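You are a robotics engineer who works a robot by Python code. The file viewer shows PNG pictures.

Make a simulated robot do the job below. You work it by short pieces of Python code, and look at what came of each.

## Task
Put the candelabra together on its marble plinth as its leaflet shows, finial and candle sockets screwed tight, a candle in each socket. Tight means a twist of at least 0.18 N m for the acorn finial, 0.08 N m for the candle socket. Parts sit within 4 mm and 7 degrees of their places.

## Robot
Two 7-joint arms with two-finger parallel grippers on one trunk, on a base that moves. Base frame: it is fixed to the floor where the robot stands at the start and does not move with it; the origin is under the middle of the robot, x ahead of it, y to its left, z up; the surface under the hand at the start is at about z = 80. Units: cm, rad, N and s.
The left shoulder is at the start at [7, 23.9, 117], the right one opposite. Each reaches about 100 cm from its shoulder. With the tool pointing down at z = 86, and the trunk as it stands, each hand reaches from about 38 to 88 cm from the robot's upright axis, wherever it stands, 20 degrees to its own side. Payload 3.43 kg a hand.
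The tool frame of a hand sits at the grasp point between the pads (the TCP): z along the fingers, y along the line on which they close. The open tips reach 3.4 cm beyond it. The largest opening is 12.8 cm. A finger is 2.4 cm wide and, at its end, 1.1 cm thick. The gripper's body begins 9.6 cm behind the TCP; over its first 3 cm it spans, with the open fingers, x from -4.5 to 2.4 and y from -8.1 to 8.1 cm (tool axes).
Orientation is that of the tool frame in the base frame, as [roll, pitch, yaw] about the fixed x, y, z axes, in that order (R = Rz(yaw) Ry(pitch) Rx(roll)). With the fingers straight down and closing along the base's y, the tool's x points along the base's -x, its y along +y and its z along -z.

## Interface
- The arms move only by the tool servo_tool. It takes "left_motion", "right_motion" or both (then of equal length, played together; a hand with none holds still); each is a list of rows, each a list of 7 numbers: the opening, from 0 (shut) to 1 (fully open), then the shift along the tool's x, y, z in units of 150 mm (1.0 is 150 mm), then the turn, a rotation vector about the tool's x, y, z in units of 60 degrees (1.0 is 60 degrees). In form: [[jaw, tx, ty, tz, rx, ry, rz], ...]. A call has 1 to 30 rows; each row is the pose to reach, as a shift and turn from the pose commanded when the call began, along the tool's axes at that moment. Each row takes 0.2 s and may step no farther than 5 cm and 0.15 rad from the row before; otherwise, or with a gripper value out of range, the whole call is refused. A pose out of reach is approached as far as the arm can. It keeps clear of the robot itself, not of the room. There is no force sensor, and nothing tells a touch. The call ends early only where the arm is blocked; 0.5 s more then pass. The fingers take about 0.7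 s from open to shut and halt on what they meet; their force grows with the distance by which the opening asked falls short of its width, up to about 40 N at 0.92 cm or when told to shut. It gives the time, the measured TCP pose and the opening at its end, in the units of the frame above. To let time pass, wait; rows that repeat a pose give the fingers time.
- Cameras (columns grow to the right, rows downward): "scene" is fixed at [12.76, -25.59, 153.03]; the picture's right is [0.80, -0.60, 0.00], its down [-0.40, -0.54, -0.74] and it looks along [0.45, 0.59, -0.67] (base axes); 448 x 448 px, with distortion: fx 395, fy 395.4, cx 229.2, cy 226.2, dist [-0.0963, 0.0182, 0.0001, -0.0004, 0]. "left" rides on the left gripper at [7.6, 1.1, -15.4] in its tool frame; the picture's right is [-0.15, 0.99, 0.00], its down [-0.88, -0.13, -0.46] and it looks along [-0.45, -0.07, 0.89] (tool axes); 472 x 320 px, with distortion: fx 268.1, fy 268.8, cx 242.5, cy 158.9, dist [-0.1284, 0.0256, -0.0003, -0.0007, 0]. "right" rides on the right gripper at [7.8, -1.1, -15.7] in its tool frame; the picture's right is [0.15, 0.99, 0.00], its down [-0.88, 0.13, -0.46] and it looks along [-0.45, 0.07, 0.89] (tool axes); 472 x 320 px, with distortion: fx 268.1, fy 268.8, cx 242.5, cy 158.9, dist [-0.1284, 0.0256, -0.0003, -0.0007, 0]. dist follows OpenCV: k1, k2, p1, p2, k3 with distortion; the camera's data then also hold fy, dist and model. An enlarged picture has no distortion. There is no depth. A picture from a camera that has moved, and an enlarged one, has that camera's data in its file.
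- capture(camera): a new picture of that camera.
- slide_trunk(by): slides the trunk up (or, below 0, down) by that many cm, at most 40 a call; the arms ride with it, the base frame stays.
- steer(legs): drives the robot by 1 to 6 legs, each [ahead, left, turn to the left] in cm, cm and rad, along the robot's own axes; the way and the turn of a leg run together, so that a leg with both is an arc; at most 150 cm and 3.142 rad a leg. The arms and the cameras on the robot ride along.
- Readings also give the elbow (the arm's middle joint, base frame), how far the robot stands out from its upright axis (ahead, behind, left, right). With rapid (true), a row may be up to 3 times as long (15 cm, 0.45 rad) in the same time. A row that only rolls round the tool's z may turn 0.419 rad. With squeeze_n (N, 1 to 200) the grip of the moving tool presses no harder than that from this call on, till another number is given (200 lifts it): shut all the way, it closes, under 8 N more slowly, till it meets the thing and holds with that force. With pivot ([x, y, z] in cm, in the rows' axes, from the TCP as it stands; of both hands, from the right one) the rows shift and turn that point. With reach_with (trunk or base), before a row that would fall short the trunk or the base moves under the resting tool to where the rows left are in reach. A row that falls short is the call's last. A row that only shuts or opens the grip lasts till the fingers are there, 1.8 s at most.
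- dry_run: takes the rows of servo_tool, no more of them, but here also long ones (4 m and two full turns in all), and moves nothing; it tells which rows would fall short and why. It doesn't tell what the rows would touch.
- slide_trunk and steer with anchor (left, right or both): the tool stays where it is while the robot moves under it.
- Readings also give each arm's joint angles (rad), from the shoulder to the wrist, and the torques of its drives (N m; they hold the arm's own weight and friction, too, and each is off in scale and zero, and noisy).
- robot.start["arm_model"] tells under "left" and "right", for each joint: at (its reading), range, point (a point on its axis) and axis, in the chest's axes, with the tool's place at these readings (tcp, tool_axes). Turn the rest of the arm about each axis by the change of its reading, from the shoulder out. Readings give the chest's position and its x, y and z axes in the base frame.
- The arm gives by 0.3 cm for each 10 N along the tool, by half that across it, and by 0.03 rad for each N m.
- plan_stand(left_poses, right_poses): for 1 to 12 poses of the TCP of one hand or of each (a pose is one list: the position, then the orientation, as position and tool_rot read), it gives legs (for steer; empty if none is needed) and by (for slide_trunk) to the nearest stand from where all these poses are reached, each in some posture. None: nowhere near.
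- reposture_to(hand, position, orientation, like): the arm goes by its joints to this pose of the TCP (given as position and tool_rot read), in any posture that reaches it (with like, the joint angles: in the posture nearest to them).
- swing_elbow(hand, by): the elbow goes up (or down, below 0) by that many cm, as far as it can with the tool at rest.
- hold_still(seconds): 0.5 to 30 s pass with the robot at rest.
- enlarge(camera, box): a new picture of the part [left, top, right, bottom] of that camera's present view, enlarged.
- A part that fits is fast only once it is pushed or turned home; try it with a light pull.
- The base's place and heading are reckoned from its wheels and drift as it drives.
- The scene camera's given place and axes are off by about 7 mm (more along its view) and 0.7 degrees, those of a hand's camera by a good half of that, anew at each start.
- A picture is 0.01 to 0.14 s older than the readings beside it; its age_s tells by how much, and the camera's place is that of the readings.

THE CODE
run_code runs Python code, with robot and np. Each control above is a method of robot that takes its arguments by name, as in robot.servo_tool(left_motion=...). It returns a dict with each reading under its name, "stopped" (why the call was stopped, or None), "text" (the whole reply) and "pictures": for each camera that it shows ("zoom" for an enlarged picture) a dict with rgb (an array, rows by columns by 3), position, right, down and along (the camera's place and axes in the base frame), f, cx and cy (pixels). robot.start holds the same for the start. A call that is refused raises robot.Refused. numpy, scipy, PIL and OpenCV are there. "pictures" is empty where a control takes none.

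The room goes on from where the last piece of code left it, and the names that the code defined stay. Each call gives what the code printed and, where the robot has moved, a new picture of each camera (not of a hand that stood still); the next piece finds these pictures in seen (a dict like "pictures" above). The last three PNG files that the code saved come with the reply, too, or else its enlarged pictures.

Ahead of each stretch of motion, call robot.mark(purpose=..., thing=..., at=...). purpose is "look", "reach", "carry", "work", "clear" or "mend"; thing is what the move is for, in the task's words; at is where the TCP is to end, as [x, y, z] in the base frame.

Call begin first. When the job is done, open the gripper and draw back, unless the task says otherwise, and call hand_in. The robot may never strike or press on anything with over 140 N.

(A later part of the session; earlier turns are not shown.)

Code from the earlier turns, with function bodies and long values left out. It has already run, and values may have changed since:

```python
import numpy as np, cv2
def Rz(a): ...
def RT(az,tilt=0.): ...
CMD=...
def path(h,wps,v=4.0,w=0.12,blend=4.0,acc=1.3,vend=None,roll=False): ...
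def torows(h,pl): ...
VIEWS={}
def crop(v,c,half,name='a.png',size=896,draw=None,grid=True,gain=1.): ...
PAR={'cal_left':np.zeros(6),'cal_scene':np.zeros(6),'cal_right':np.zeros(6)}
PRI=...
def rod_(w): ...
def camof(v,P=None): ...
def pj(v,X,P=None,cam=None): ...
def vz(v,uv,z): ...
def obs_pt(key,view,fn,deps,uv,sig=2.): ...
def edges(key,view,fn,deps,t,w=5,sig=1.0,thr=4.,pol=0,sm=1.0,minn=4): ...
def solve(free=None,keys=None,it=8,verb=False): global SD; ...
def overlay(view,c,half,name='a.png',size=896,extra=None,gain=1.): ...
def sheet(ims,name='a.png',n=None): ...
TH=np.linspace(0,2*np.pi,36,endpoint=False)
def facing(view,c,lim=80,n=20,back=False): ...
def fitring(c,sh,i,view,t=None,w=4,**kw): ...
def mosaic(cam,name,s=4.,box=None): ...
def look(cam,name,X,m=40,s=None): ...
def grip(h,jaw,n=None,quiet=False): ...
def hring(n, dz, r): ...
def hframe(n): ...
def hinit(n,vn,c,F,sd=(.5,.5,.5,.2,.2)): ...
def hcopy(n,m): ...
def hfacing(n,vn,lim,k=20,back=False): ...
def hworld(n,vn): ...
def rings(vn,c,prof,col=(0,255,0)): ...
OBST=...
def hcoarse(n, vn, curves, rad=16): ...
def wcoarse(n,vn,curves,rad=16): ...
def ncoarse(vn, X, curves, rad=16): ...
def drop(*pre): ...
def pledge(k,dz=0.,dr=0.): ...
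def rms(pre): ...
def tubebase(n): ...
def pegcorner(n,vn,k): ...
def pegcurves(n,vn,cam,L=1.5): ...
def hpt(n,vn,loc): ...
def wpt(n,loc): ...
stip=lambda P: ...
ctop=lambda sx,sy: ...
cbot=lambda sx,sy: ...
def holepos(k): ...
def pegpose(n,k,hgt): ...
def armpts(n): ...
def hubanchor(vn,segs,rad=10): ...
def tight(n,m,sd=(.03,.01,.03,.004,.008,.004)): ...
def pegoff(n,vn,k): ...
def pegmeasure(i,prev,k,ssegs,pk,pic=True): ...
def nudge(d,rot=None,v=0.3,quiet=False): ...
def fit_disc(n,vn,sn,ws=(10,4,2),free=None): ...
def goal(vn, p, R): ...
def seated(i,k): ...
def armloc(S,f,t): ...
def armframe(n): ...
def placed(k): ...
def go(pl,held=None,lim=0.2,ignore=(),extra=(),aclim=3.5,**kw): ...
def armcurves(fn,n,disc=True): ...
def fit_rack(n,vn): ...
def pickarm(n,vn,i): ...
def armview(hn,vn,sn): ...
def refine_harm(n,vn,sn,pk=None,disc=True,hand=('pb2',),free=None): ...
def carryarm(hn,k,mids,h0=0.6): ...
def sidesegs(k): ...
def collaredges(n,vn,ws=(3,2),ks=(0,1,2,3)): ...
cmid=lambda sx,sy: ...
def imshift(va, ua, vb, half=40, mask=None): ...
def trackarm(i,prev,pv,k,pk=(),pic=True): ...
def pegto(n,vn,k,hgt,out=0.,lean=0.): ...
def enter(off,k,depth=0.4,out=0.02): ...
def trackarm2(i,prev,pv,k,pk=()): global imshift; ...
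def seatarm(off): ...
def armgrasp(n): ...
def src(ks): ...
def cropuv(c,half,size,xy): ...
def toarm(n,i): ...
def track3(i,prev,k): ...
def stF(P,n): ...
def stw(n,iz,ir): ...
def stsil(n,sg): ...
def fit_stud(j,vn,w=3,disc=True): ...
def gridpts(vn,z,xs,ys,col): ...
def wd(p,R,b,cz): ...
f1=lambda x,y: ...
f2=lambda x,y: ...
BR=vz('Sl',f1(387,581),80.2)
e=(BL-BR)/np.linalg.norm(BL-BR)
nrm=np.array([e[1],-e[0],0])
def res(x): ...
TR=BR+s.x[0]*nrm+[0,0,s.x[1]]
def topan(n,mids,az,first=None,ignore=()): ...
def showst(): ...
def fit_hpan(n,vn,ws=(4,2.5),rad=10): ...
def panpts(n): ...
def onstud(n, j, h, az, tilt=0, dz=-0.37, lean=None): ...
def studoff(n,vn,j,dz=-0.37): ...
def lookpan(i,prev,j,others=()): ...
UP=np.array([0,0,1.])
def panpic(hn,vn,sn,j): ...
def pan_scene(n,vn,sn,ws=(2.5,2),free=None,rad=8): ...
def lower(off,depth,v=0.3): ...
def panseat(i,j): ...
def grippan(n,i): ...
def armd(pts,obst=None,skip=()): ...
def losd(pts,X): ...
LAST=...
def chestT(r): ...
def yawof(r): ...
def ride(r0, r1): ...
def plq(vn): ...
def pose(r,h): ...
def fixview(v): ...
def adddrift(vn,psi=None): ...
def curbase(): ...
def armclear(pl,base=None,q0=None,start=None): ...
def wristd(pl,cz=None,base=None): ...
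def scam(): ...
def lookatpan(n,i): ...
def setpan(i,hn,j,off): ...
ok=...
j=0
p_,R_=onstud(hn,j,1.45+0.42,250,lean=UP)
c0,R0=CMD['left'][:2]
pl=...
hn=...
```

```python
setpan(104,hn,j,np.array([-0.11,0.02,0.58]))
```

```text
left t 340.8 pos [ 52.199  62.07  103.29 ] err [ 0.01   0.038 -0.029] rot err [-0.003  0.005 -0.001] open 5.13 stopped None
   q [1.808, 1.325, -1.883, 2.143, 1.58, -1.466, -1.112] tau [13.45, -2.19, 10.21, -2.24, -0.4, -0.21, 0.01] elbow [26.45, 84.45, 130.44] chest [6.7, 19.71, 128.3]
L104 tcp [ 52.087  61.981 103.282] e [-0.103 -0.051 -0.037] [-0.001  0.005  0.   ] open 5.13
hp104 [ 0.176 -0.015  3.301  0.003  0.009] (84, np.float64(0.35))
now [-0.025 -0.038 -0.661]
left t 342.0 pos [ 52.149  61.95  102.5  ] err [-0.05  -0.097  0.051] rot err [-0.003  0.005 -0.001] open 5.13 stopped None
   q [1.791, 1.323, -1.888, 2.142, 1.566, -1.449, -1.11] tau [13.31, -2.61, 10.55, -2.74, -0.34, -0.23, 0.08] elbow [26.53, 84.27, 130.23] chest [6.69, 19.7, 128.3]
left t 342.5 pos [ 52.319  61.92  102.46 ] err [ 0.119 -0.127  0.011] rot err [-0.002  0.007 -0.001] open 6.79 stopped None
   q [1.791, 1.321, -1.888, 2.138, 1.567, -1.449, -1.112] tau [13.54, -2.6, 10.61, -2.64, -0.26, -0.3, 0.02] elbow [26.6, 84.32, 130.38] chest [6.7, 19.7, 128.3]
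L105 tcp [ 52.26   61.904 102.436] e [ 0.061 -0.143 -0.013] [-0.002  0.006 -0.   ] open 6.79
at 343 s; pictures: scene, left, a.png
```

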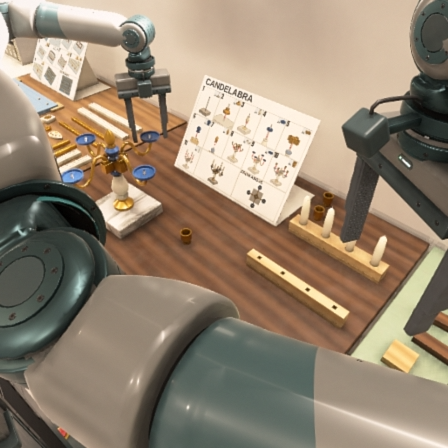

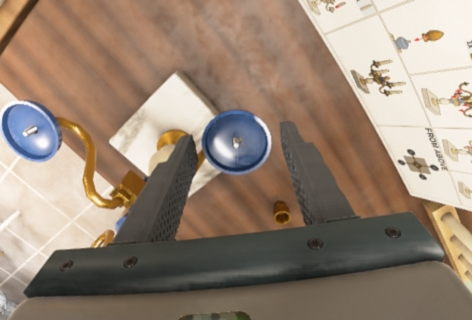

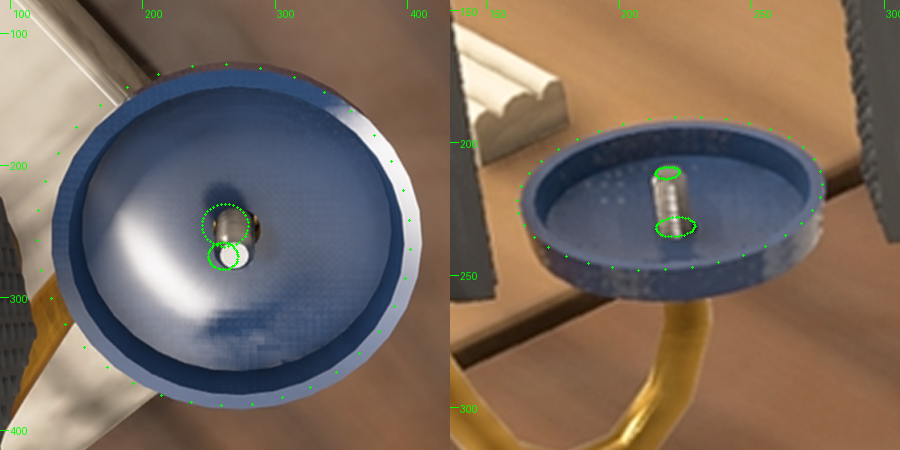

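```python
v=mosaic('right','R106',4.,[300,140,472,275]);v2=mosaic('right','R107',2.,[120,0,472,160])
print(camof('R106')[0],v['rgb'].shape)
h_,w_=v['rgb'].shape[:2];h2,w2=v2['rgb'].shape[:2]
sheet([crop('R106',(w_/2,h_/2),max(w_,h_)/2,None,700,rings('R106',PAR['sC'],[(0,1.5)])+rings('R106',PAR['sD'],[(0,1.5)])+[(pj('R106',np.linspace(BR,TR,20)),(0,255,255)),(pj('R106',np.linspace(BR+23.55*nrm-40*e,BR+23.55*nrm,40)-[0,0,.17]),(255,255,0))],gain=1.1),crop('R107',(w2/2,h2/2),max(w2,h2)/2,None,700,gridpts('R107',20,[20,30,40],[-20,-10,0,10],(0,255,0)))])
```

```text
R106 tcp [ 44.042 -12.684 122.162] e [ 6.042 19.426 -0.008] [0.001 0.002 0.   ] open 12.8
R107 tcp [ 44.042 -12.684 122.162] e [ 6.042 19.426 -0.008] [0.001 0.002 0.   ] open 12.8
[ 36.308 -11.035 137.795] (630, 808, 3)
at 343 s; pictures: a.png
```

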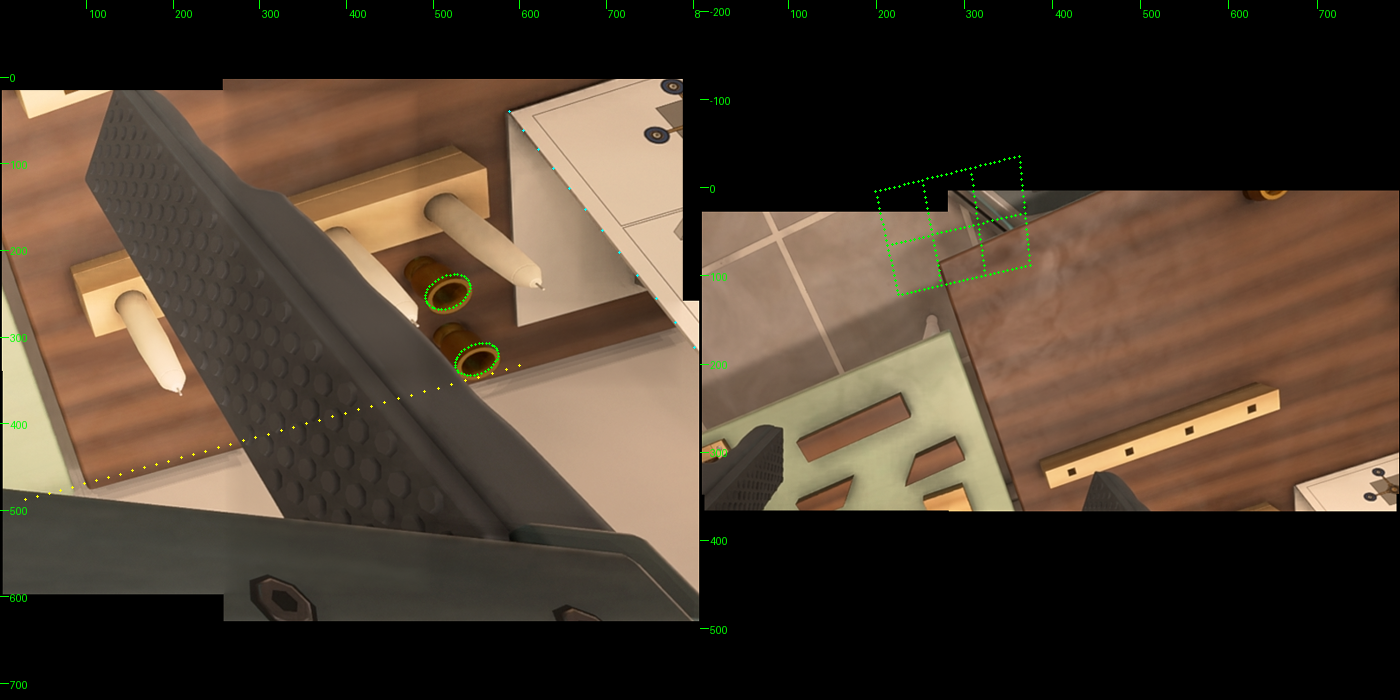

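```python
v=mosaic('right','R108',4.,[215,0,335,90]);h_,w_=v['rgb'].shape[:2]
im1=crop('R108',(w_/2,h_/2),max(w_,h_)/2,None,700,gridpts('R108',10,[25,30,35,40],[-15,-10,-5,0,5],(0,255,0)),gain=1.5)
uc=pj('Sb',np.array([38,-5,70.]))[0]
im2=crop('Sb',uc,110,None,700,[(pj('Sb',np.linspace([39,-5,0],[39,-5,80],41)),(0,255,0))],gain=1.2)
sheet([im1,im2])
print(vz('Sb',cropuv((952/2,527/2),952/2,600,(972-600,441)),80.03))
```

```text
R108 tcp [ 44.042 -12.684 122.162] e [ 6.042 19.426 -0.008] [0.001 0.002 0.   ] open 12.8
[ 35.59  -10.866  80.03 ]
at 343 s; pictures: a.png
```

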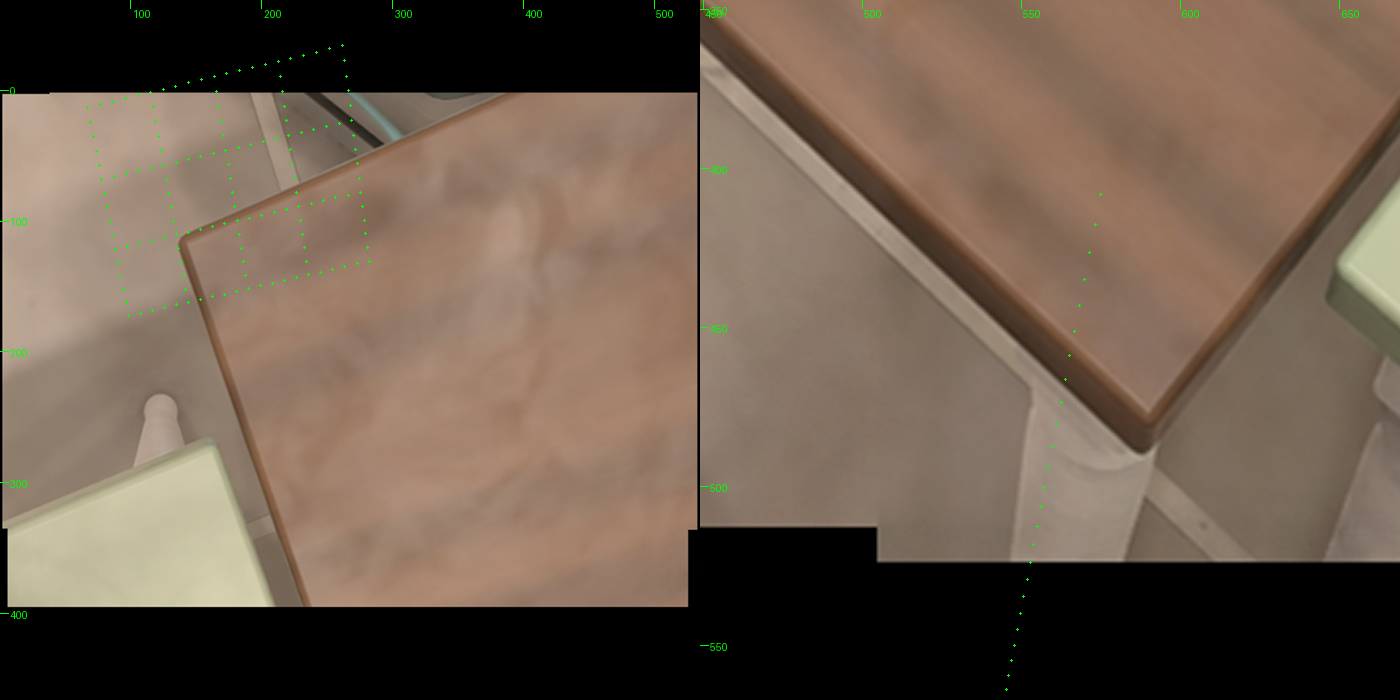

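```python
c0,R0=CMD['left'][:2]
robot.mark(purpose='reach',thing='candle socket',at=[48.4,40.0,84.9])
pl=path('left',[(c0+[0,0,3.,],R0,7.0,2.0),(c0+[0,0,7.5],R0,5.5)],acc=0.9,w=0.14,blend=1)
b0=curbase();dw=np.array([0-b0[0],1.0-b0[1],0]);lg=Rz(0.15-b0[2])@dw;print(b0,lg)
if go(pl,ignore=('panOn0',)):
    r0=LAST
    r=robot.steer(legs=[[float(lg[0]),float(lg[1]),-0.3]]);print(r['text']);LAST=r
    ride(r0,r);print(CMD['left'][0],curbase())
```

```text
(6.203713222554437, 19.40166762977592, 0.0003999953920159256) [ -3.392 -19.121   0.   ]
clearance {'armOn0': (1.35, 1), 'armOnb0': (0.31, 0), 'panOn0': (0.52, 0)}
arm clearance (14.8, 'finOn', 0) elbow zmin 130.5 end [ 26.2  83.8 132.3] q end [ 1.91  1.32 -1.82  2.11  1.69 -1.59 -1.13] err 0.01
6 rows: every row is in reach
left t 344.5 pos [ 52.179  62.    110.   ] err [-0.02  -0.047  0.051] rot err [-0.003  0.004 -0.001] open 5.52 stopped None
   q [1.981, 1.319, -1.871, 2.133, 1.712, -1.592, -1.121] tau [13.33, -6.3, 10.46, -3.25, -0.29, -0.3, 0.07] elbow [25.71, 84.29, 132.41] chest [6.55, 19.71, 127.76]
time: 346.6
left_position: [56.53, 27.24, 110.09]
left_tool_rot: [3.14, 0.007, 0.92]
left_opening: 5.52
left_joint angles: [1.981, 1.319, -1.871, 2.133, 1.712, -1.592, -1.121]
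left_joint torques: [13.78, -6.06, 10.22, -3.57, -0.41, -0.3, 0.03]
left_elbow: [38.17, 56.19, 132.38]
right_position: [26.72, -41.58, 122.19]
right_tool_rot: [3.14, -0.001, 2.492]
right_opening: 12.8
right_joint angles: [1.868, 1.155, -1.285, 2.353, -1.075, 1.864, -1.501]
right_joint torques: [13.01, -5.11, 8.44, -4.3, -0.14, -0.14, 0.04]
right_elbow: [6.6, -66.53, 134.57]
trunk travel left (down, up): [-75.8, 18.2]
robot x, y, heading: [0.25, 0.03, -0.297]
stands out: [53.0, 29.9, 72.2, 69.4]
chest position: [0.39, 0.23, 127.65]
chest axes: [[0.9553, -0.2956, -0.0026], [0.2956, 0.9553, 0.0011], [0.0021, -0.0018, 1.0]]
[ 56.369  26.889 110.039] (-0.14521413148977672, -0.0556734386503932, -0.30208701374314667)
at 347 s; pictures: scene, right, left
```

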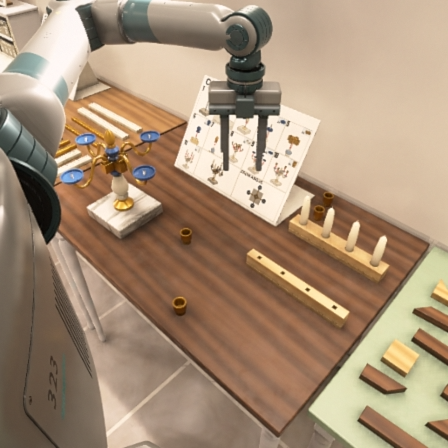

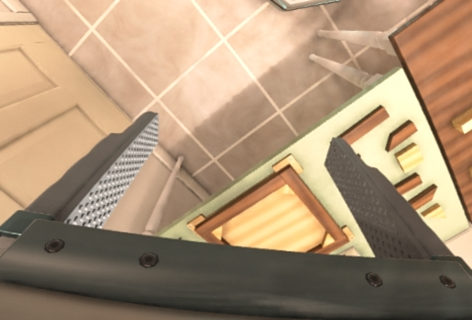

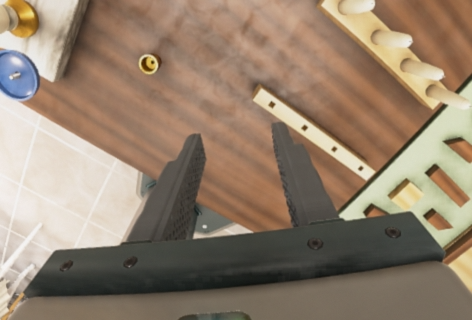

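```python
vn='L109';v=mosaic('left',vn,4.,[0,0,472,185]);PRI['n_'+vn]=(np.zeros(6),np.array([1,1,.06,.0015,.0015,.02]))
print(v['rgb'].shape)
RH=[PAR['arm%d'%i][:3]+armframe('arm%d'%i)@[0,0,-1.3] for i in range(4)];print(RH)
sq=lambda c:(pj(vn,np.array([c+Rz(.177)@[a,b,0] for a in (-.42,.42) for b in (-.42,.42)])),(0,255,0))
dr_=rings(vn,PAR['sB'],[(0,1.5)])+plq(vn)+[sq(c) for c in RH]+rings(vn,PAR['st3'][:3],[(1.07,2.69),(1.45,.21)])
sheet([crop(vn,pj(vn,X)[0],hf,None,400,dr_) for X,hf in ((PAR['sB'],80),(RH[0],80),(RH[3],80),(np.array([47,52,88.]),260))])
```

```text
L109 tcp [ 56.328  26.865 110.113] e [-0.041 -0.024  0.074] [-0.     0.004  0.   ] open 5.52
(866, 2181, 3)
[array([57.656, 21.663, 83.541]), array([58.865, 14.771, 83.524]), array([60.087,  7.891, 83.52 ]), array([61.335,  1.016, 83.517])]
at 347 s; pictures: a.png
```

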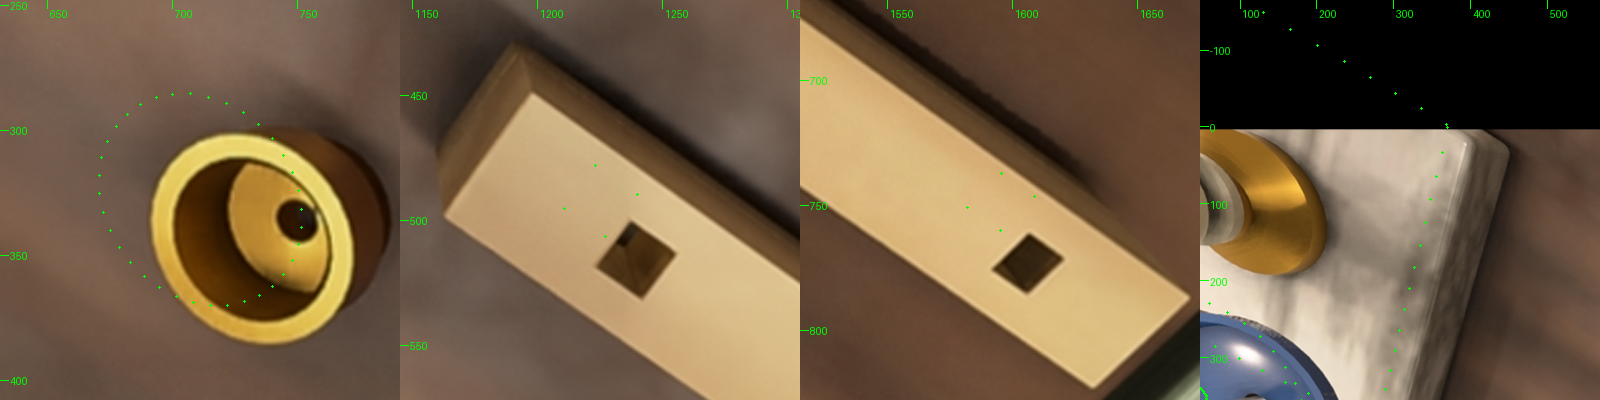

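```python
for i,xy in ((0,(235.5,259.5)),(3,(228,262.5))):
    uv=cropuv(pj(vn,RH[i])[0],80,400,xy);obs_pt('rh%d'%i,vn,(lambda X:(lambda P,v:X))(RH[i]),[],uv,1.5)
uvB=cropuv(pj(vn,PAR['sB'])[0],80,400,(252,238));XB=PAR['sB'].copy();obs_pt('sBc',vn,lambda P,v:XB,[],uvB,1.5)
solve(['n_'+vn]);print(PAR['n_'+vn]);drop('sBc')
for w_ in (4,2.5):
    fitring('sB','sockS',0,vn,facing(vn,PAR['sB'],100,20,True),w=w_);fitring('sB','sockS',1,vn,TH,w=w_)
    edges('pl0',vn,pledge(0),['rod','plS'],np.linspace(-6.5,6.5,20),w=w_+1,thr=3)
    solve(['n_'+vn])
print(PAR['n_'+vn])
dr_=rings(vn,PAR['sB'],[(0,1.5)])+plq(vn)+[sq(c) for c in RH]+rings(vn,PAR['st3'][:3],[(1.07,2.69),(1.45,.21)])
sheet([crop(vn,pj(vn,X)[0],hf,None,330,dr_) for X,hf in ((PAR['sB'],80),(RH[0],80),(RH[3],80),(PAR['st3'][:3]+[0,0,1],200))]+[crop(vn,pj(vn,np.array([77,19,88.]))[0],260,None,330)],n=3)
```

```text
[ 0.08   1.044 -0.094  0.001  0.     0.015]
[ 0.081  0.985 -0.123  0.001  0.     0.016]
at 347 s; pictures: a.png
```

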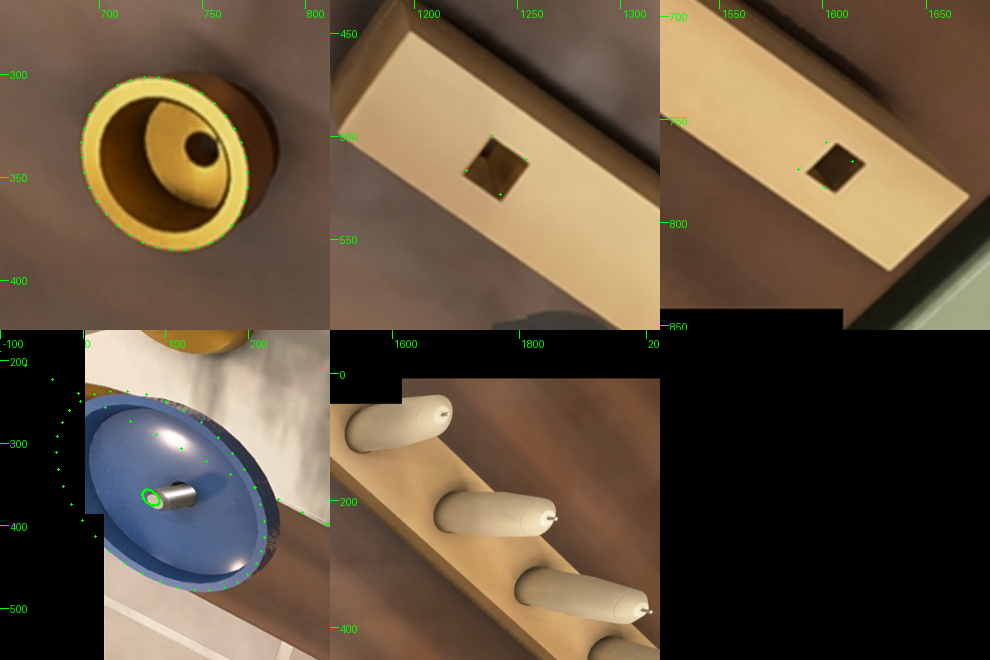

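```python
adddrift('L109',0.014);print(curbase())
prof=[(0,1.496),(-0.22,1.496),(-0.5,1.38),(-1.9,1.42),(-2.45,1.2),(-2.7,0.98),(-3.2,1.1),(-3.47,1.05)]
def sil(vn,c,prof,col=(0,255,0)):
    d=c-camof(vn)[0];s=np.cross(d,[0,0,1]);s/=np.linalg.norm(s)
    return [(pj(vn,np.array([c+[0,0,z]+sg*r_*s for z,r_ in prof for sg in (-1,1)])),col)]
look('scene','S110',[PAR['sB'],PAR['sB']-[0,0,3.5]],12)
sheet([crop('Sc',pj('Sc',PAR['sD']-[0,0,1.7])[0],52,None,520,sil('Sc',PAR['sD'],prof)+rings('Sc',PAR['sD'],[prof[1],prof[3],prof[-1]],(0,255,255)),gain=1.9),crop('S110',pj('S110',PAR['sB']-[0,0,1.7])[0],58,None,520,sil('S110',PAR['sB'],prof)+rings('S110',PAR['sB'],[prof[1],prof[3],prof[-1]],(0,255,255)),gain=1.6),crop('L109',pj('L109',PAR['sB'])[0],65,None,520,rings('L109',PAR['sB'],[(0,1.185),(-2.0,1.185),(-2.0,.33)]))])
```

```text
(0.31769564233379094, 0.1455979854612379, -0.28808701374314666)
at 347 s; pictures: a.png
```

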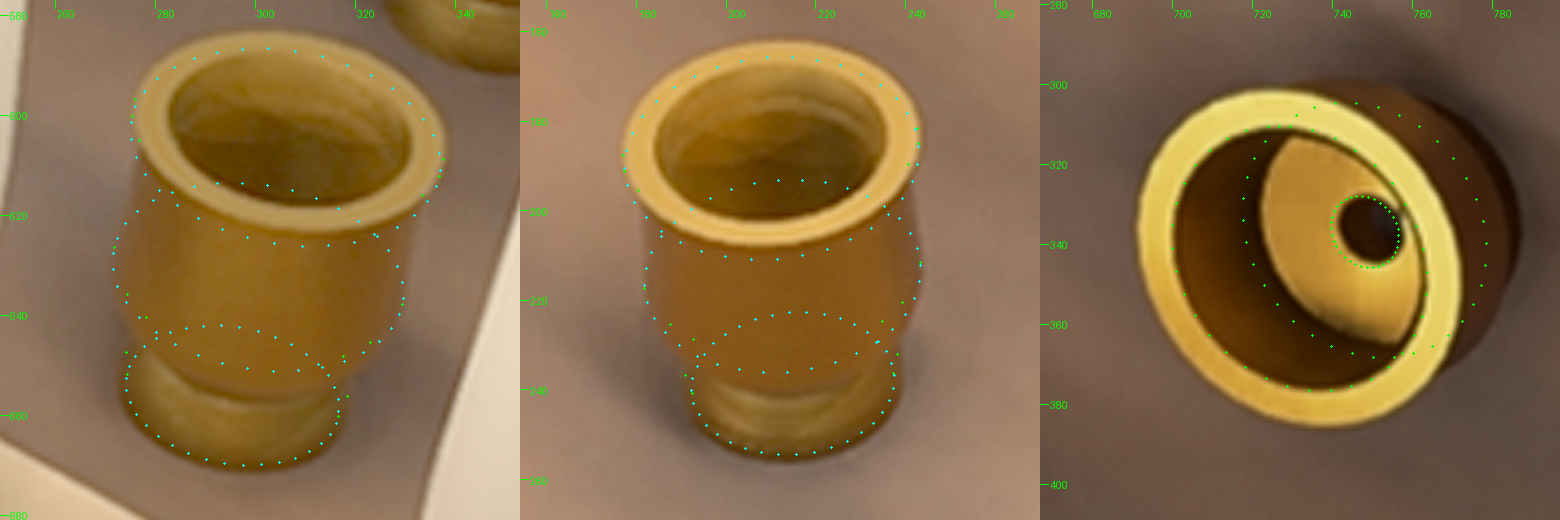

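```python
PAR['sockS']=np.array([0,1.496,0.002,1.185,-2.08,0.315,-3.47,1.12,-2.08,1.06]);PRI['sockS']=(PAR['sockS'].copy(),np.array([1e-4,.01,.01,.01,.1,.02,.03,.03,.1,.05]))
ZS=84.55
def azpath(az0,az1,pts,jaw,tilt=0):
    # spread the turn over the way by length
    P=[CMD['left'][0]]+[np.array(p[0],float) for p in pts];L=np.r_[0,np.cumsum([np.linalg.norm(b-a) for a,b in zip(P,P[1:])])]
    return [(P[i+1],RT(az0+(az1-az0)*L[i+1]/L[-1],tilt),jaw)+tuple(pts[i][1:]) for i in range(len(pts))]
def curaz():
    x=CMD['left'][1][:,0];return np.degrees(np.arctan2(-x[1],-x[0]))%360
az0=curaz();print(az0)
g=np.r_[PAR['sB'][:2],ZS];R=RT(328,0)
pl=path('left',azpath(az0,328,[([51,36,99],),(g+[0,0,5],3.0)],4.8)+[(g,R,4.8,1.2)],acc=0.9,w=0.148,blend=3);print(len(pl),wristd(pl))
robot.mark(purpose='reach',thing='candle socket',at=[float(x) for x in g])
def fit_hsock(n,vn,ws=(4,2.5),rad=10,floor=True,free=None):
    cv={'o':(hring(n,0.,('sockS',1)),np.r_[hfacing(n,vn,50,12,True),hfacing(n,vn,45,10)]),'i':(hring(n,0.,('sockS',3)),TH)}
    if rad:hcoarse(n,vn,list(cv.values()),rad)
    if floor:cv['h']=(hring(n,('sockS',4),('sockS',5)),np.r_[hfacing(n,vn,100,12,True),hfacing(n,vn,50,6)])
    for w_ in ws:
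        for k_,(fn,t) in cv.items():edges(n+'_'+k_,vn,fn,[n,'sockS'],t,w=w_+(2 if k_=='h' else 0),thr=3,minn=3)
        solve(free or [n])
    print(n,PAR[n],rms(n+'_'))
def lookatsock(n,i,hn='tmps'):
    vn='L%d'%i;look('left',vn,[PAR[n]+d_ for d_ in ([2,2,0],[-2,-2,0],[2,-2,0],[-2,2,0],[0,0,-3.5])],20)
    drop(hn);hinit(hn,vn,PAR[n],np.eye(3),(.5,.5,.15,.005,.005));fit_hsock(hn,vn,rad=24,floor=False);print(hworld(hn,vn)[0],PAR[n]);return vn
if go(pl,ignore=('table',)):
    vn=lookatsock('sB',111);fit_hsock('tmps',vn,rad=0,free=['tmps','sockS']);print(PAR['sockS'])
    overlay(vn,PAR['sB'],150,'a.png',600)
```

```text
233.470475254804
19 (np.float64(40.4), np.float64(44.0))
clearance {'stud3': (-0.68, 16), 'sB': (0.86, 16), 'panOn3': (-0.64, 16), 'armOnb3': (-0.32, 18), 'table': (1.0, 18)}
arm clearance (3.5, 'panOn3', 18) elbow zmin 126.0 end [ 28.8  61.  126. ] q end [ 1.63  1.55 -2.25  2.1   1.23 -1.04  0.37] err 0.02
19 rows: every row is in reach
NOT MOVED ['stud3', 'panOn3', 'armOnb3']
at 347 s; pictures: scene
```

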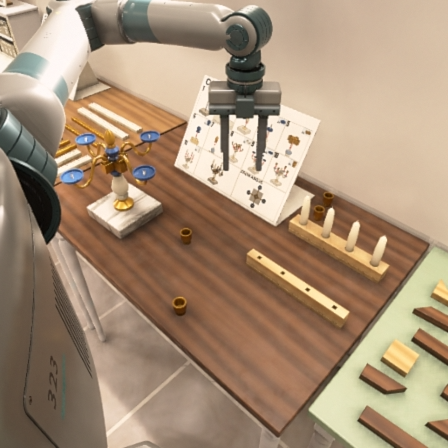

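```python
R=RT(124,0)
def mk(w):return path('left',azpath(az0,484,[([55,30.5,104],),([52.5,34.5,97],),([50,38,91.5],3.0)],4.8)+[(g+[0,0,3.8],R,4.8,2.5),(g,R,4.8,1.2)],acc=0.9,w=w,blend=2)
pl=mk(0.28);print(len(pl))
try: ok=go(pl,ignore=('table',),aclim=3.0,lim=1.0-0.2)
except robot.Refused as ex_:
    print('refused',ex_);ok=False
if ok:
    vn=lookatsock('sB',111);fit_hsock('tmps',vn,rad=0,free=['tmps','sockS']);print(PAR['sockS'])
    overlay(vn,PAR['sB'],150,'a.png',600)
```

```text
24
clearance {'sB': (0.86, 21), 'table': (1.0, 23), 'panOn3': (1.78, 23)}
arm clearance (3.0, 'panOn3', 23) elbow zmin 124.9 end [ 27.9  61.4 125.9] q end [ 1.91  1.58 -2.52  2.06  1.32 -1.03  2.95] err 1.46
24 rows: left hand would fall short: row 14, 15, 16, 17, 18, 19, 20, 21, 22, 23, 24 (row 14: joint 7 at its end (1 is at the shoulder); short by 0.3 cm and 1.257 rad; another posture of the arm reaches the last pose; with reach_with the robot looks for a place from which the rows are in reach)
NOT MOVED []
at 347 s; pictures: scene
```

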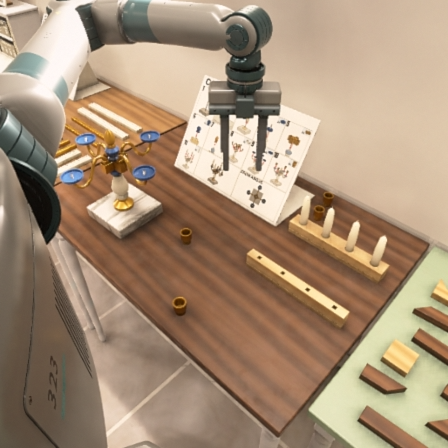

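```python
torows0=torows
def torows(h,pl):
    rows=torows0(h,pl);prev=np.zeros(3);out=[]
    for r_ in rows:
        rv=np.array(r_[4:])*np.pi/3;n_=np.linalg.norm(rv)
        if n_>1e-6:rv=min((rv*(1+k_*2*np.pi/n_) for k_ in (-1,0,1)),key=lambda x:np.linalg.norm(x-prev))
        prev=rv;out.append(list(r_[:4])+[float(x) for x in rv*3/np.pi])
    return out
R=RT(108,0)
def mk(w):return path('left',azpath(az0,468,[([55,30.5,104],),([52.5,34.5,97],),([50,38,91.5],3.0)],4.8)+[(g+[0,0,3.8],R,4.8,2.5),(g,R,4.8,1.2)],acc=0.9,w=w,blend=2)
pl=mk(0.28);print(len(pl));print(np.round(np.array(torows('left',pl))[::3],2))
try: ok=go(pl,ignore=('table',),aclim=2.8,lim=0.8)
except robot.Refused as ex_:
    print('refused',ex_);ok=False
if ok:
    vn=lookatsock('sB',111);fit_hsock('tmps',vn,rad=0,free=['tmps','sockS']);print(PAR['sockS'])
    overlay(vn,PAR['sB'],150,'a.png',600)
```

```text
23
[[ 0.43  0.   -0.    0.01  0.    0.   -0.03]
 [ 0.41  0.03 -0.07  0.16  0.    0.   -0.48]
 [ 0.37  0.09 -0.2   0.43  0.    0.01 -1.27]
 [ 0.37  0.15 -0.36  0.67 -0.    0.01 -2.06]
 [ 0.37  0.21 -0.51  0.91 -0.    0.01 -2.82]
 [ 0.37  0.27 -0.69  1.15 -0.01  0.01 -3.62]
 [ 0.37  0.33 -0.89  1.44 -0.01  0.   -3.91]
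 [ 0.37  0.34 -0.92  1.66 -0.01  0.   -3.91]]
clearance {'sB': (0.85, 20), 'panOn3': (1.4, 22), 'table': (1.0, 22)}
arm clearance (3.5, 'panOn3', 22) elbow zmin 126.0 end [ 28.8  61.1 126. ] q end [ 1.6   1.55 -2.22  2.1   1.23 -1.05  2.81] err 0.01
23 rows: every row is in reach
refused row 3 steps farther than a row can; nothing moved
at 347 s; pictures: scene
```

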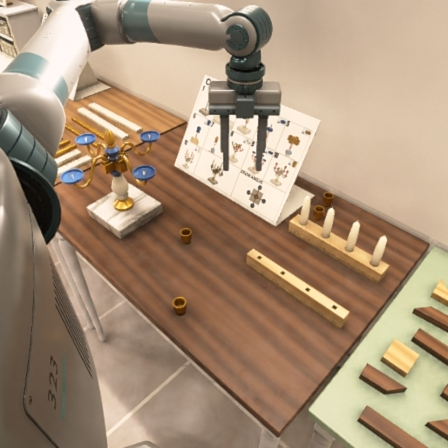

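```python
R0=CMD['left'][1].copy();wp=azpath(az0,468,[([55,30.5,104],),([52.5,34.5,97],),([50,38,91.5],3.0)],4.8)
P_=[CMD['left'][0]]+[w_[0] for w_ in wp];L=np.r_[0,np.cumsum([np.linalg.norm(b-a) for a,b in zip(P_,P_[1:])])]
wp=[(w_[0],R0@Rz(-np.radians(468-az0)*L[i+1]/L[-1]))+tuple(w_[2:]) for i,w_ in enumerate(wp)]
pl=path('left',wp+[(g+[0,0,3.8],wp[-1][1],4.8,2.5),(g+[0,0,2.2],wp[-1][1],4.8,1.5),(g,R,4.8,1.2)],acc=0.9,w=0.28,blend=1.5);print(len(pl),np.abs(np.array(torows('left',pl))[:,4:6]).max(1).round(4))
try: ok=go(pl,ignore=('table',),aclim=2.8,lim=0.8)
except robot.Refused as ex_:
    print('refused',ex_);pl=mk(0.148);print(len(pl));ok=go(pl,ignore=('table',),aclim=2.8,lim=0.8)
if ok:
    vn=lookatsock('sB',111);fit_hsock('tmps',vn,rad=0,free=['tmps','sockS']);print(PAR['sockS'])
    overlay(vn,PAR['sB'],150,'a.png',600)
```

```text
23 [0.    0.    0.    0.    0.    0.    0.    0.    0.    0.    0.    0.    0.    0.    0.    0.    0.    0.    0.    0.    0.003 0.009 0.011]
clearance {'sB': (0.86, 20), 'panOn3': (1.4, 22), 'table': (1.0, 22)}
arm clearance (3.5, 'panOn3', 22) elbow zmin 126.0 end [ 28.8  61.1 126. ] q end [ 1.6   1.55 -2.22  2.1   1.23 -1.05  2.81] err 0.02
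23 rows: every row is in reach
refused row 4 steps farther than a row can; nothing moved
36
clearance {'sB': (0.85, 33), 'panOn3': (1.4, 35), 'table': (1.0, 35)}
arm clearance (3.5, 'panOn3', 35) elbow zmin 126.0 end [ 28.8  61.1 126. ] q end [ 1.6   1.55 -2.22  2.1   1.23 -1.05  2.81] err 0.02
30 rows: every row is in reach
left t 355.2 pos [48.623 40.005 84.47 ] err [ 0.186 -0.038 -0.08 ] rot err [-0.005  0.006  0.001] open 4.82 stopped None
   q [1.361, 1.557, -1.984, 2.108, 1.223, -1.044, 2.817] tau [7.38, 6.39, 8.56, -0.48, -0.33, -0.19, 0.1] elbow [29.5, 61.18, 125.88] chest [0.42, 0.38, 128.01]
L111 tcp [48.537 40.053 84.399] e [ 0.1    0.01  -0.151] [-0.006  0.006  0.001] open 4.82
tmps [-0.096  0.017  0.983 -0.001  0.   ] (58, np.float64(0.17))
[48.485 40.132 83.415] [48.437 40.043 83.5  ]
tmps [-0.092  0.017  0.976 -0.002  0.   ] (76, np.float64(0.21))
[-0.     1.495  0.003  1.185 -2.155  0.31  -3.47   1.12  -2.08   1.06 ]
at 355 s; pictures: scene, left, a.png
```

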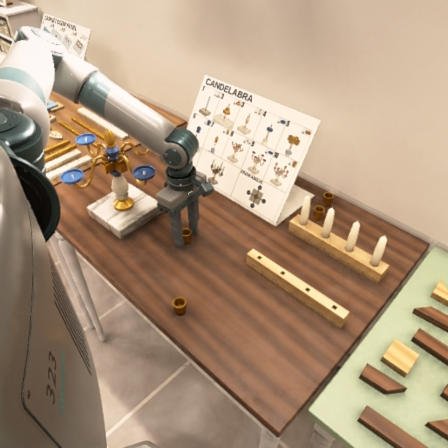

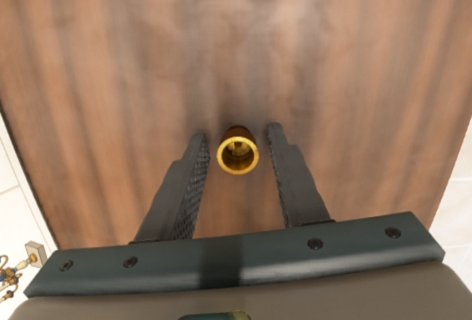

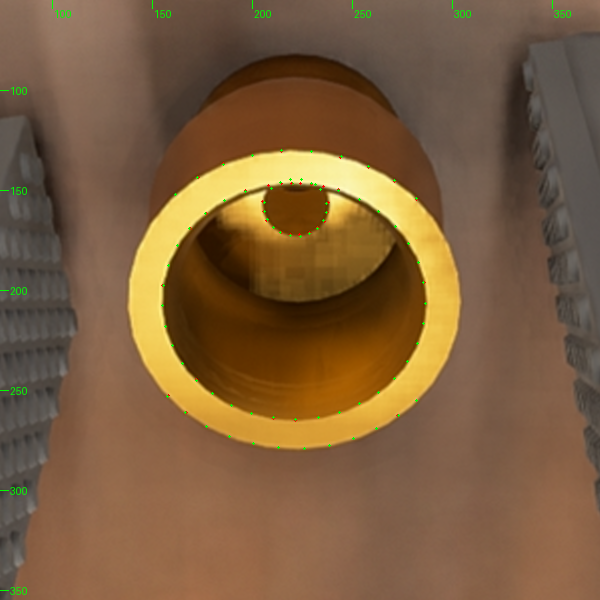

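```python
def sockcv(n,vn):
    return {'o':(hring(n,0.,('sockS',1)),np.r_[hfacing(n,vn,50,12,True),hfacing(n,vn,45,10)]),'i':(hring(n,0.,('sockS',3)),TH),
      'h':(hring(n,('sockS',4),('sockS',5)),hfacing(n,vn,105,12,True)),'fl':(hring(n,('sockS',4),('sockS',9)),hfacing(n,vn,50,10,True)),'ft':(hring(n,('sockS',6),('sockS',7)),hfacing(n,vn,40,10))}
def fit_hsock(n,vn,ws=(4,2.5),rad=10,floor=True,free=None):
    cv=sockcv(n,vn)
    if rad:hcoarse(n,vn,[cv['o'],cv['i']],rad)
    for w_ in ws:
        for k_,(fn,t) in cv.items():
            if floor or k_ in 'oi':edges(n+'_'+k_,vn,fn,[n,'sockS'],t,w=w_+(0 if k_ in 'oi' else 1),thr=2,minn=3)
        solve(free or [n])
    print(n,PAR[n],rms(n+'_'))
PRI['sockS']=(PAR['sockS'].copy(),np.array([1e-4,.005,.01,.005,.03,.02,.005,.1,.1,.1]));drop('tmps')
fit_hsock('tmps','L111',ws=(6,3,2),rad=0,free=['tmps','sockS']);print(PAR['sockS'])
im0=overlay('L111',PAR['sB']-[0,0,1],130,None,500)
def gripsock(n,i,jaw=2.35):
    r=grip('left',jaw);vn='L%d'%i;hn='hs%d'%i
    look('left',vn,[PAR[n]+d_ for d_ in ([2,2,0],[-2,-2,0],[2,-2,0],[-2,2,0],[0,0,-3.5])],20)
    hcopy(hn,'tmps');PAR[hn][1]=0;PRI[hn]=(PAR[hn].copy(),np.array([.15,.1,.1,.02,.03]));fit_hsock(hn,vn,rad=10);OBST.pop(n,None);return hn,vn
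hn,vn=gripsock('sB',112)
sheet([im0,overlay(vn,PAR['sB']-[0,0,1],130,None,500)])
```

```text
tmps [-0.084  0.019  0.961 -0.004 -0.001] (90, np.float64(0.15))
[-0.     1.495  0.003  1.185 -2.179  0.321 -3.47   1.128 -2.08   1.051]
left t 356.0 pos [48.582 40.034 84.45 ] err [ 0.146 -0.008 -0.1  ] rot err [ 0.     0.005 -0.   ] open 2.81 stopped None
   q [1.36, 1.557, -1.984, 2.112, 1.215, -1.047, 2.826] tau [7.66, 7.25, 8.81, -0.35, -0.37, -0.25, 0.09] elbow [29.5, 61.18, 125.88] chest [0.41, 0.38, 128.01]
L112 tcp [48.555 40.084 84.52 ] e [ 0.118  0.042 -0.03 ] [0.    0.005 0.   ] open 2.81
hs112 [-0.079  0.003  0.928 -0.007  0.001] (90, np.float64(0.14))
at 356 s; pictures: scene, left, a.png
```

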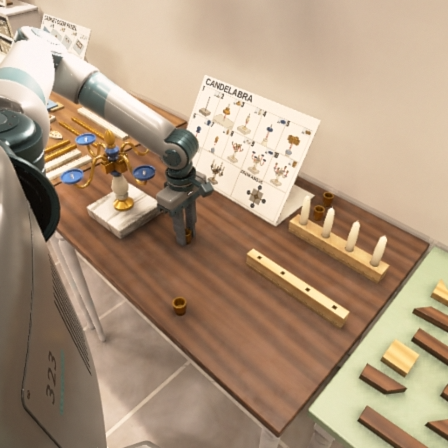

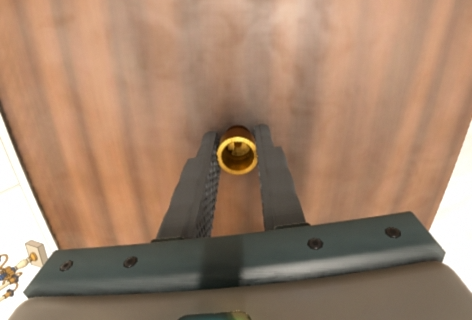

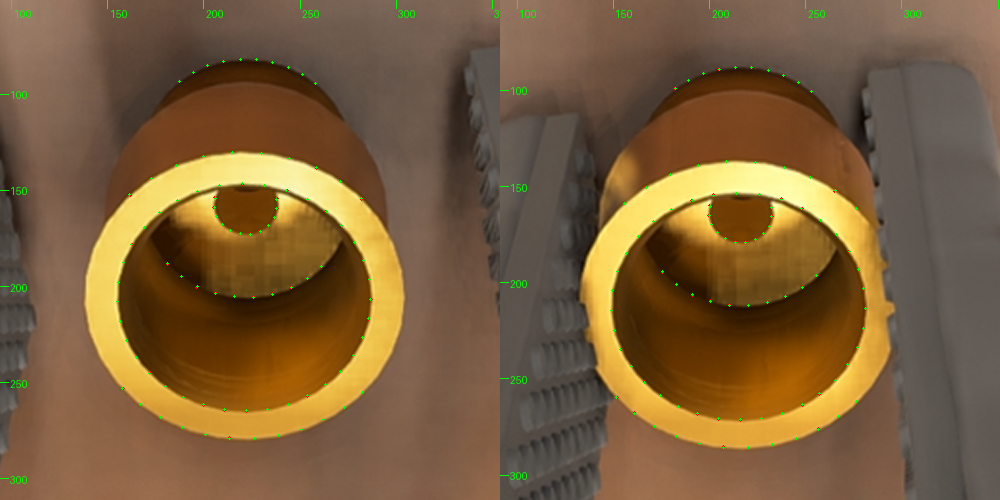

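```python
def panw(n,i):
    return lambda P,t,v:P[n][:3]+np.stack([P['panS'][2*i+1]*np.cos(t),P['panS'][2*i+1]*np.sin(t),0*t+P['panS'][2*i]],1)@rod_([P[n][3],P[n][4],0]).T
def studedges(j,vn,w=3,t0=0.55):
    n='st%d'%j;c=PAR[n][:3]
    for sg in (-1,1):edges(n+'_s%d'%sg,vn,stsil(n,sg),[n,'stS'],np.linspace(t0,1.28,7),w=w,thr=2,minn=3)
    if VIEWS[vn]['cam']!='scene':edges(n+'_t',vn,stw(n,1,2),[n,'stS'],TH[::2],w=w,thr=2,minn=3)
def panedges(j,vn,w=3,t=None):
    n='panOn%d'%j;c=PAR[n][:3]
    edges(n+'_o',vn,panw(n,1),[n],facing(vn,c,75,18,True) if t is None else t,w=w,thr=2);edges(n+'_i',vn,panw(n,2),[n],TH if t is None else t,w=w,thr=2)
ims=[]
for j,i in ((2,88),(3,92),(1,100),(0,105)):
    n='panOn%d'%j;vn_,sn_='L%d'%i,'S%d'%i;q=PAR['st%d'%j]
    PAR[n]=np.r_[q[:3]+[0,0,.37],0,0];PRI[n]=(PAR[n].copy(),np.array([.12,.12,.05,.015,.015]))
    ncoarse(vn_,q[:3]+[0,0,1.45],[(stw('st%d'%j,1,2),TH)],10)
    wcoarse(n,vn_,[(panw(n,1),TH),(panw(n,2),TH)],10)
    for w_ in (3,2):
        for v_ in (vn_,sn_):studedges(j,v_,w_);panedges(j,v_,w_)
        solve([n,'st%d'%j,'n_'+vn_])
    print(j,'pan-stud',PAR[n]-np.r_[PAR['st%d'%j][:3],0,0],PAR['n_'+vn_],rms(n))
    ims+=[overlay(vn_,PAR[n][:3]+[0,0,.5],160,None,350),overlay(sn_,PAR[n][:3]+[0,0,.5],70,None,350,gain=1.2)]
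showst();sheet(ims,n=4)
```

```text
2 pan-stud [ 0.009 -0.105  0.382  0.003 -0.017] [ 0.038  0.056  0.094 -0.     0.    -0.   ] (106, np.float64(0.19))
3 pan-stud [-0.003  0.09   0.393  0.018  0.003] [ 0.053 -0.022  0.193 -0.001  0.    -0.   ] (107, np.float64(0.25))
1 pan-stud [-0.075 -0.004  0.363 -0.002 -0.006] [-0.079  0.051  0.006  0.001  0.     0.   ] (108, np.float64(0.36))
0 pan-stud [-0.019 -0.1    0.354  0.012  0.007] [-0.116  0.065  0.075  0.    -0.     0.   ] (105, np.float64(0.53))
0 [52.123 62.222 98.9    0.009  0.005] [12.017 -0.03   0.259] [0.01  0.003] (141, np.float64(0.41))
1 [37.726 71.224 98.895 -0.035 -0.006] [12.008 -0.041  0.255] [0.002 0.036] (182, np.float64(0.82))
2 [28.689 56.831 98.943  0.018  0.008] [12.03  -0.045  0.303] [-0.02  -0.004] (163, np.float64(0.74))
3 [43.084 47.807 98.922  0.005  0.003] [12.014 -0.062  0.281] [-0.001  0.006] (161, np.float64(0.43))
at 356 s; pictures: a.png
```

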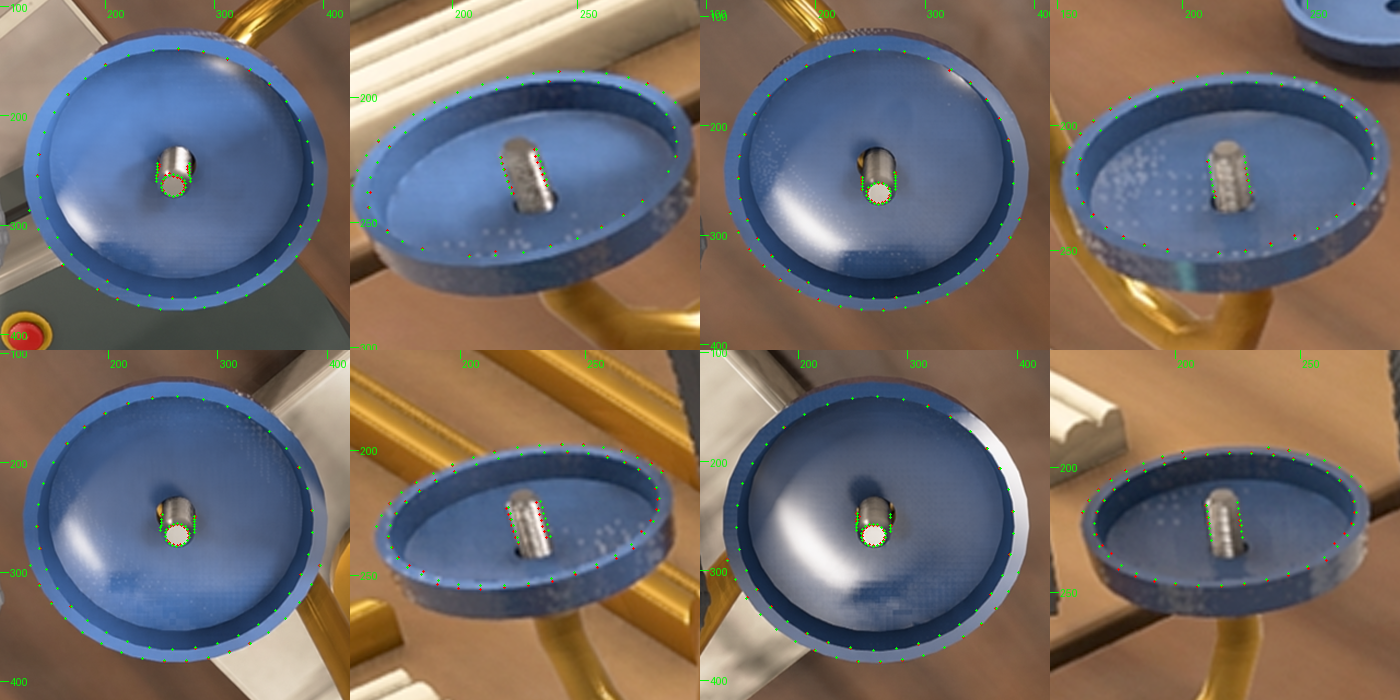

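```python
drop('st0','st1','st2','st3')
for j,i in ((2,88),(3,92),(1,100),(0,105)):
    n='panOn%d'%j;vn_,sn_='L%d'%i,'S%d'%i;s_='st%d'%j;q=PAR[s_]
    PAR[s_]=np.r_[q[:3]+rod_([q[3],q[4],0])[:,2]*1.45-[0,0,1.45],0,0];PAR[s_][2]=PAR[n][2]-0.37;PRI[s_]=(PAR[s_].copy(),np.array([.1,.1,.04,.006,.006]))
    for w_ in (2.5,2):
        for v_ in (vn_,sn_):studedges(j,v_,w_)
        solve([n,s_,'n_'+vn_])
    print(j,PAR[s_],'pan-stud',PAR[n]-np.r_[PAR[s_][:3],0,0],rms(s_))
def sockpts(n):
    X=np.vstack([np.stack([r_*np.cos(TH),r_*np.sin(TH),0*TH+z],1) for z,r_ in ((0,1.5),(-1.8,1.46),(-3.47,1.13),(-3.47,.5))]);return X@hframe(n).T+PAR[n][:3]
j=0;p_,R_=onstud(hn,j,1.45+0.42,100,dz=-3.47,lean=UP);c0,R0=CMD['left'][:2];print(p_)
pl=path('left',[(c0+[0.2,-0.3,3],R0,None,1.5),(np.array([51,38,95.]),R0,None),(np.array([53,48,106.]),R_,None),(p_+[0,-3,3.2],R_,None,3),(p_+[0,0,1.8],R_,None,2.),(p_,R_,None,0.8)],acc=0.8,w=0.14,blend=3);print(len(pl),wristd(pl))
robot.mark(purpose='carry',thing='candle socket',at=[float(x) for x in p_-[0,0,1.5]])
def looksock(i,prev,j,fit=True):
    vn,sn,n='L%d'%i,'S%d'%i,'hs%d'%i;q=PAR['st%d'%j][:3]
    look('left',vn,[q+d_ for d_ in ([3,3,1],[-3,-3,1],[3,-3,1],[-3,3,1],[0,0,7])],20);look('scene',sn,[q+[0,0,7],q-[0,0,2]],20)
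    hcopy(n,prev);PRI[n]=(PAR[n].copy(),np.array([.15,.1,.2,.04,.06]));fit_hsock(n,vn,rad=6)
    pn='panOn%d'%j;t=facing(vn,PAR[pn],52,22);t2=facing(vn,PAR[pn],22,8,True)
    d=ncoarse(vn,PAR[pn][:3],[(panw(pn,1),t),(panw(pn,2),t)],16)
    for w_ in (3,2):
        edges(pn+'_i',vn,panw(pn,2),[pn],t,w=w_,thr=2);edges(pn+'_o',vn,panw(pn,1),[pn],t,w=w_,thr=2);solve(['n_'+vn])
    print(d);return n,vn,sn
def sockpic(n,vn,sn,j):
    c,F=hworld(n,vn);q=PAR['st%d'%j][:3];pn='panOn%d'%j
    rg=lambda z,r_:(pj(sn,c+np.stack([r_*np.cos(TH),r_*np.sin(TH),0*TH+z],1)@F.T),(255,0,0))
    sheet([overlay(vn,PAR[pn][:3]+[0,0,2.],190,None,550),overlay(sn,q+[0,0,3],80,None,550,[rg(0,1.495),rg(-3.47,1.128),(pj(sn,panw(pn,1)(PAR,TH,None)),(0,255,255))]+rings(sn,q,[(1.45,.21),(.37,.29)],(0,255,0)),gain=1.4)])
if go(pl,sockpts(hn),ignore=('table',)):
    hn,vn,sn=looksock(113,hn,j);off=studoff(hn,vn,j,-3.47);sockpic(hn,vn,sn,j)
```

```text
2 [28.7   56.816 98.941 -0.001 -0.001] pan-stud [-0.002 -0.082  0.378  0.003 -0.017] (45, np.float64(0.88))
3 [43.115 47.861 98.932  0.    -0.   ] pan-stud [-0.017  0.076  0.355  0.018  0.003] (44, np.float64(0.65))
1 [37.695 71.241 98.871 -0.    -0.002] pan-stud [-0.061 -0.037  0.397 -0.003 -0.008] (46, np.float64(0.89))
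0 [52.123 62.219 98.876  0.001  0.   ] pan-stud [-0.021 -0.084  0.373  0.012  0.006] (44, np.float64(0.56))
[ 52.145  62.139 105.144]
19 (np.float64(42.0), np.float64(56.1))
clearance {'table': (0.19, 0), 'panOn3': (1.49, 0), 'stud0': (0.35, 18), 'panOn0': (0.65, 18), 'armOnb0': (1.75, 18)}
arm clearance (3.8, 'panOn3', 0) elbow zmin 126.2 end [ 18.5  63.8 127.3] q end [ 1.67  1.82 -1.63  1.68  1.55 -1.62  1.89] err 0.02
19 rows: every row is in reach
left t 360.2 pos [ 52.255  62.34  104.81 ] err [ 0.11   0.201 -0.334] rot err [-0.001  0.003  0.003] open 2.81 stopped None
   q [1.689, 1.829, -1.635, 1.689, 1.548, -1.632, 1.895] tau [2.83, -0.83, 10.93, -2.09, -0.2, -0.18, -0.01] elbow [19.01, 63.91, 126.91] chest [0.45, 0.33, 128.13]
L113 tcp [ 52.233  62.295 104.833] e [ 0.089  0.157 -0.311] [-0.002  0.002  0.004] open 2.81
hs113 [-0.091 -0.001  0.95  -0.006  0.002] (90, np.float64(0.29))
[-2.  8.]
bottom - tip [0.044 0.01  0.062] axis [0.003 0.002] stud [ 0.    -0.001] n [-0.032 -0.151 -0.024 -0.     0.     0.   ]
at 360 s; pictures: scene, left, a.png
```

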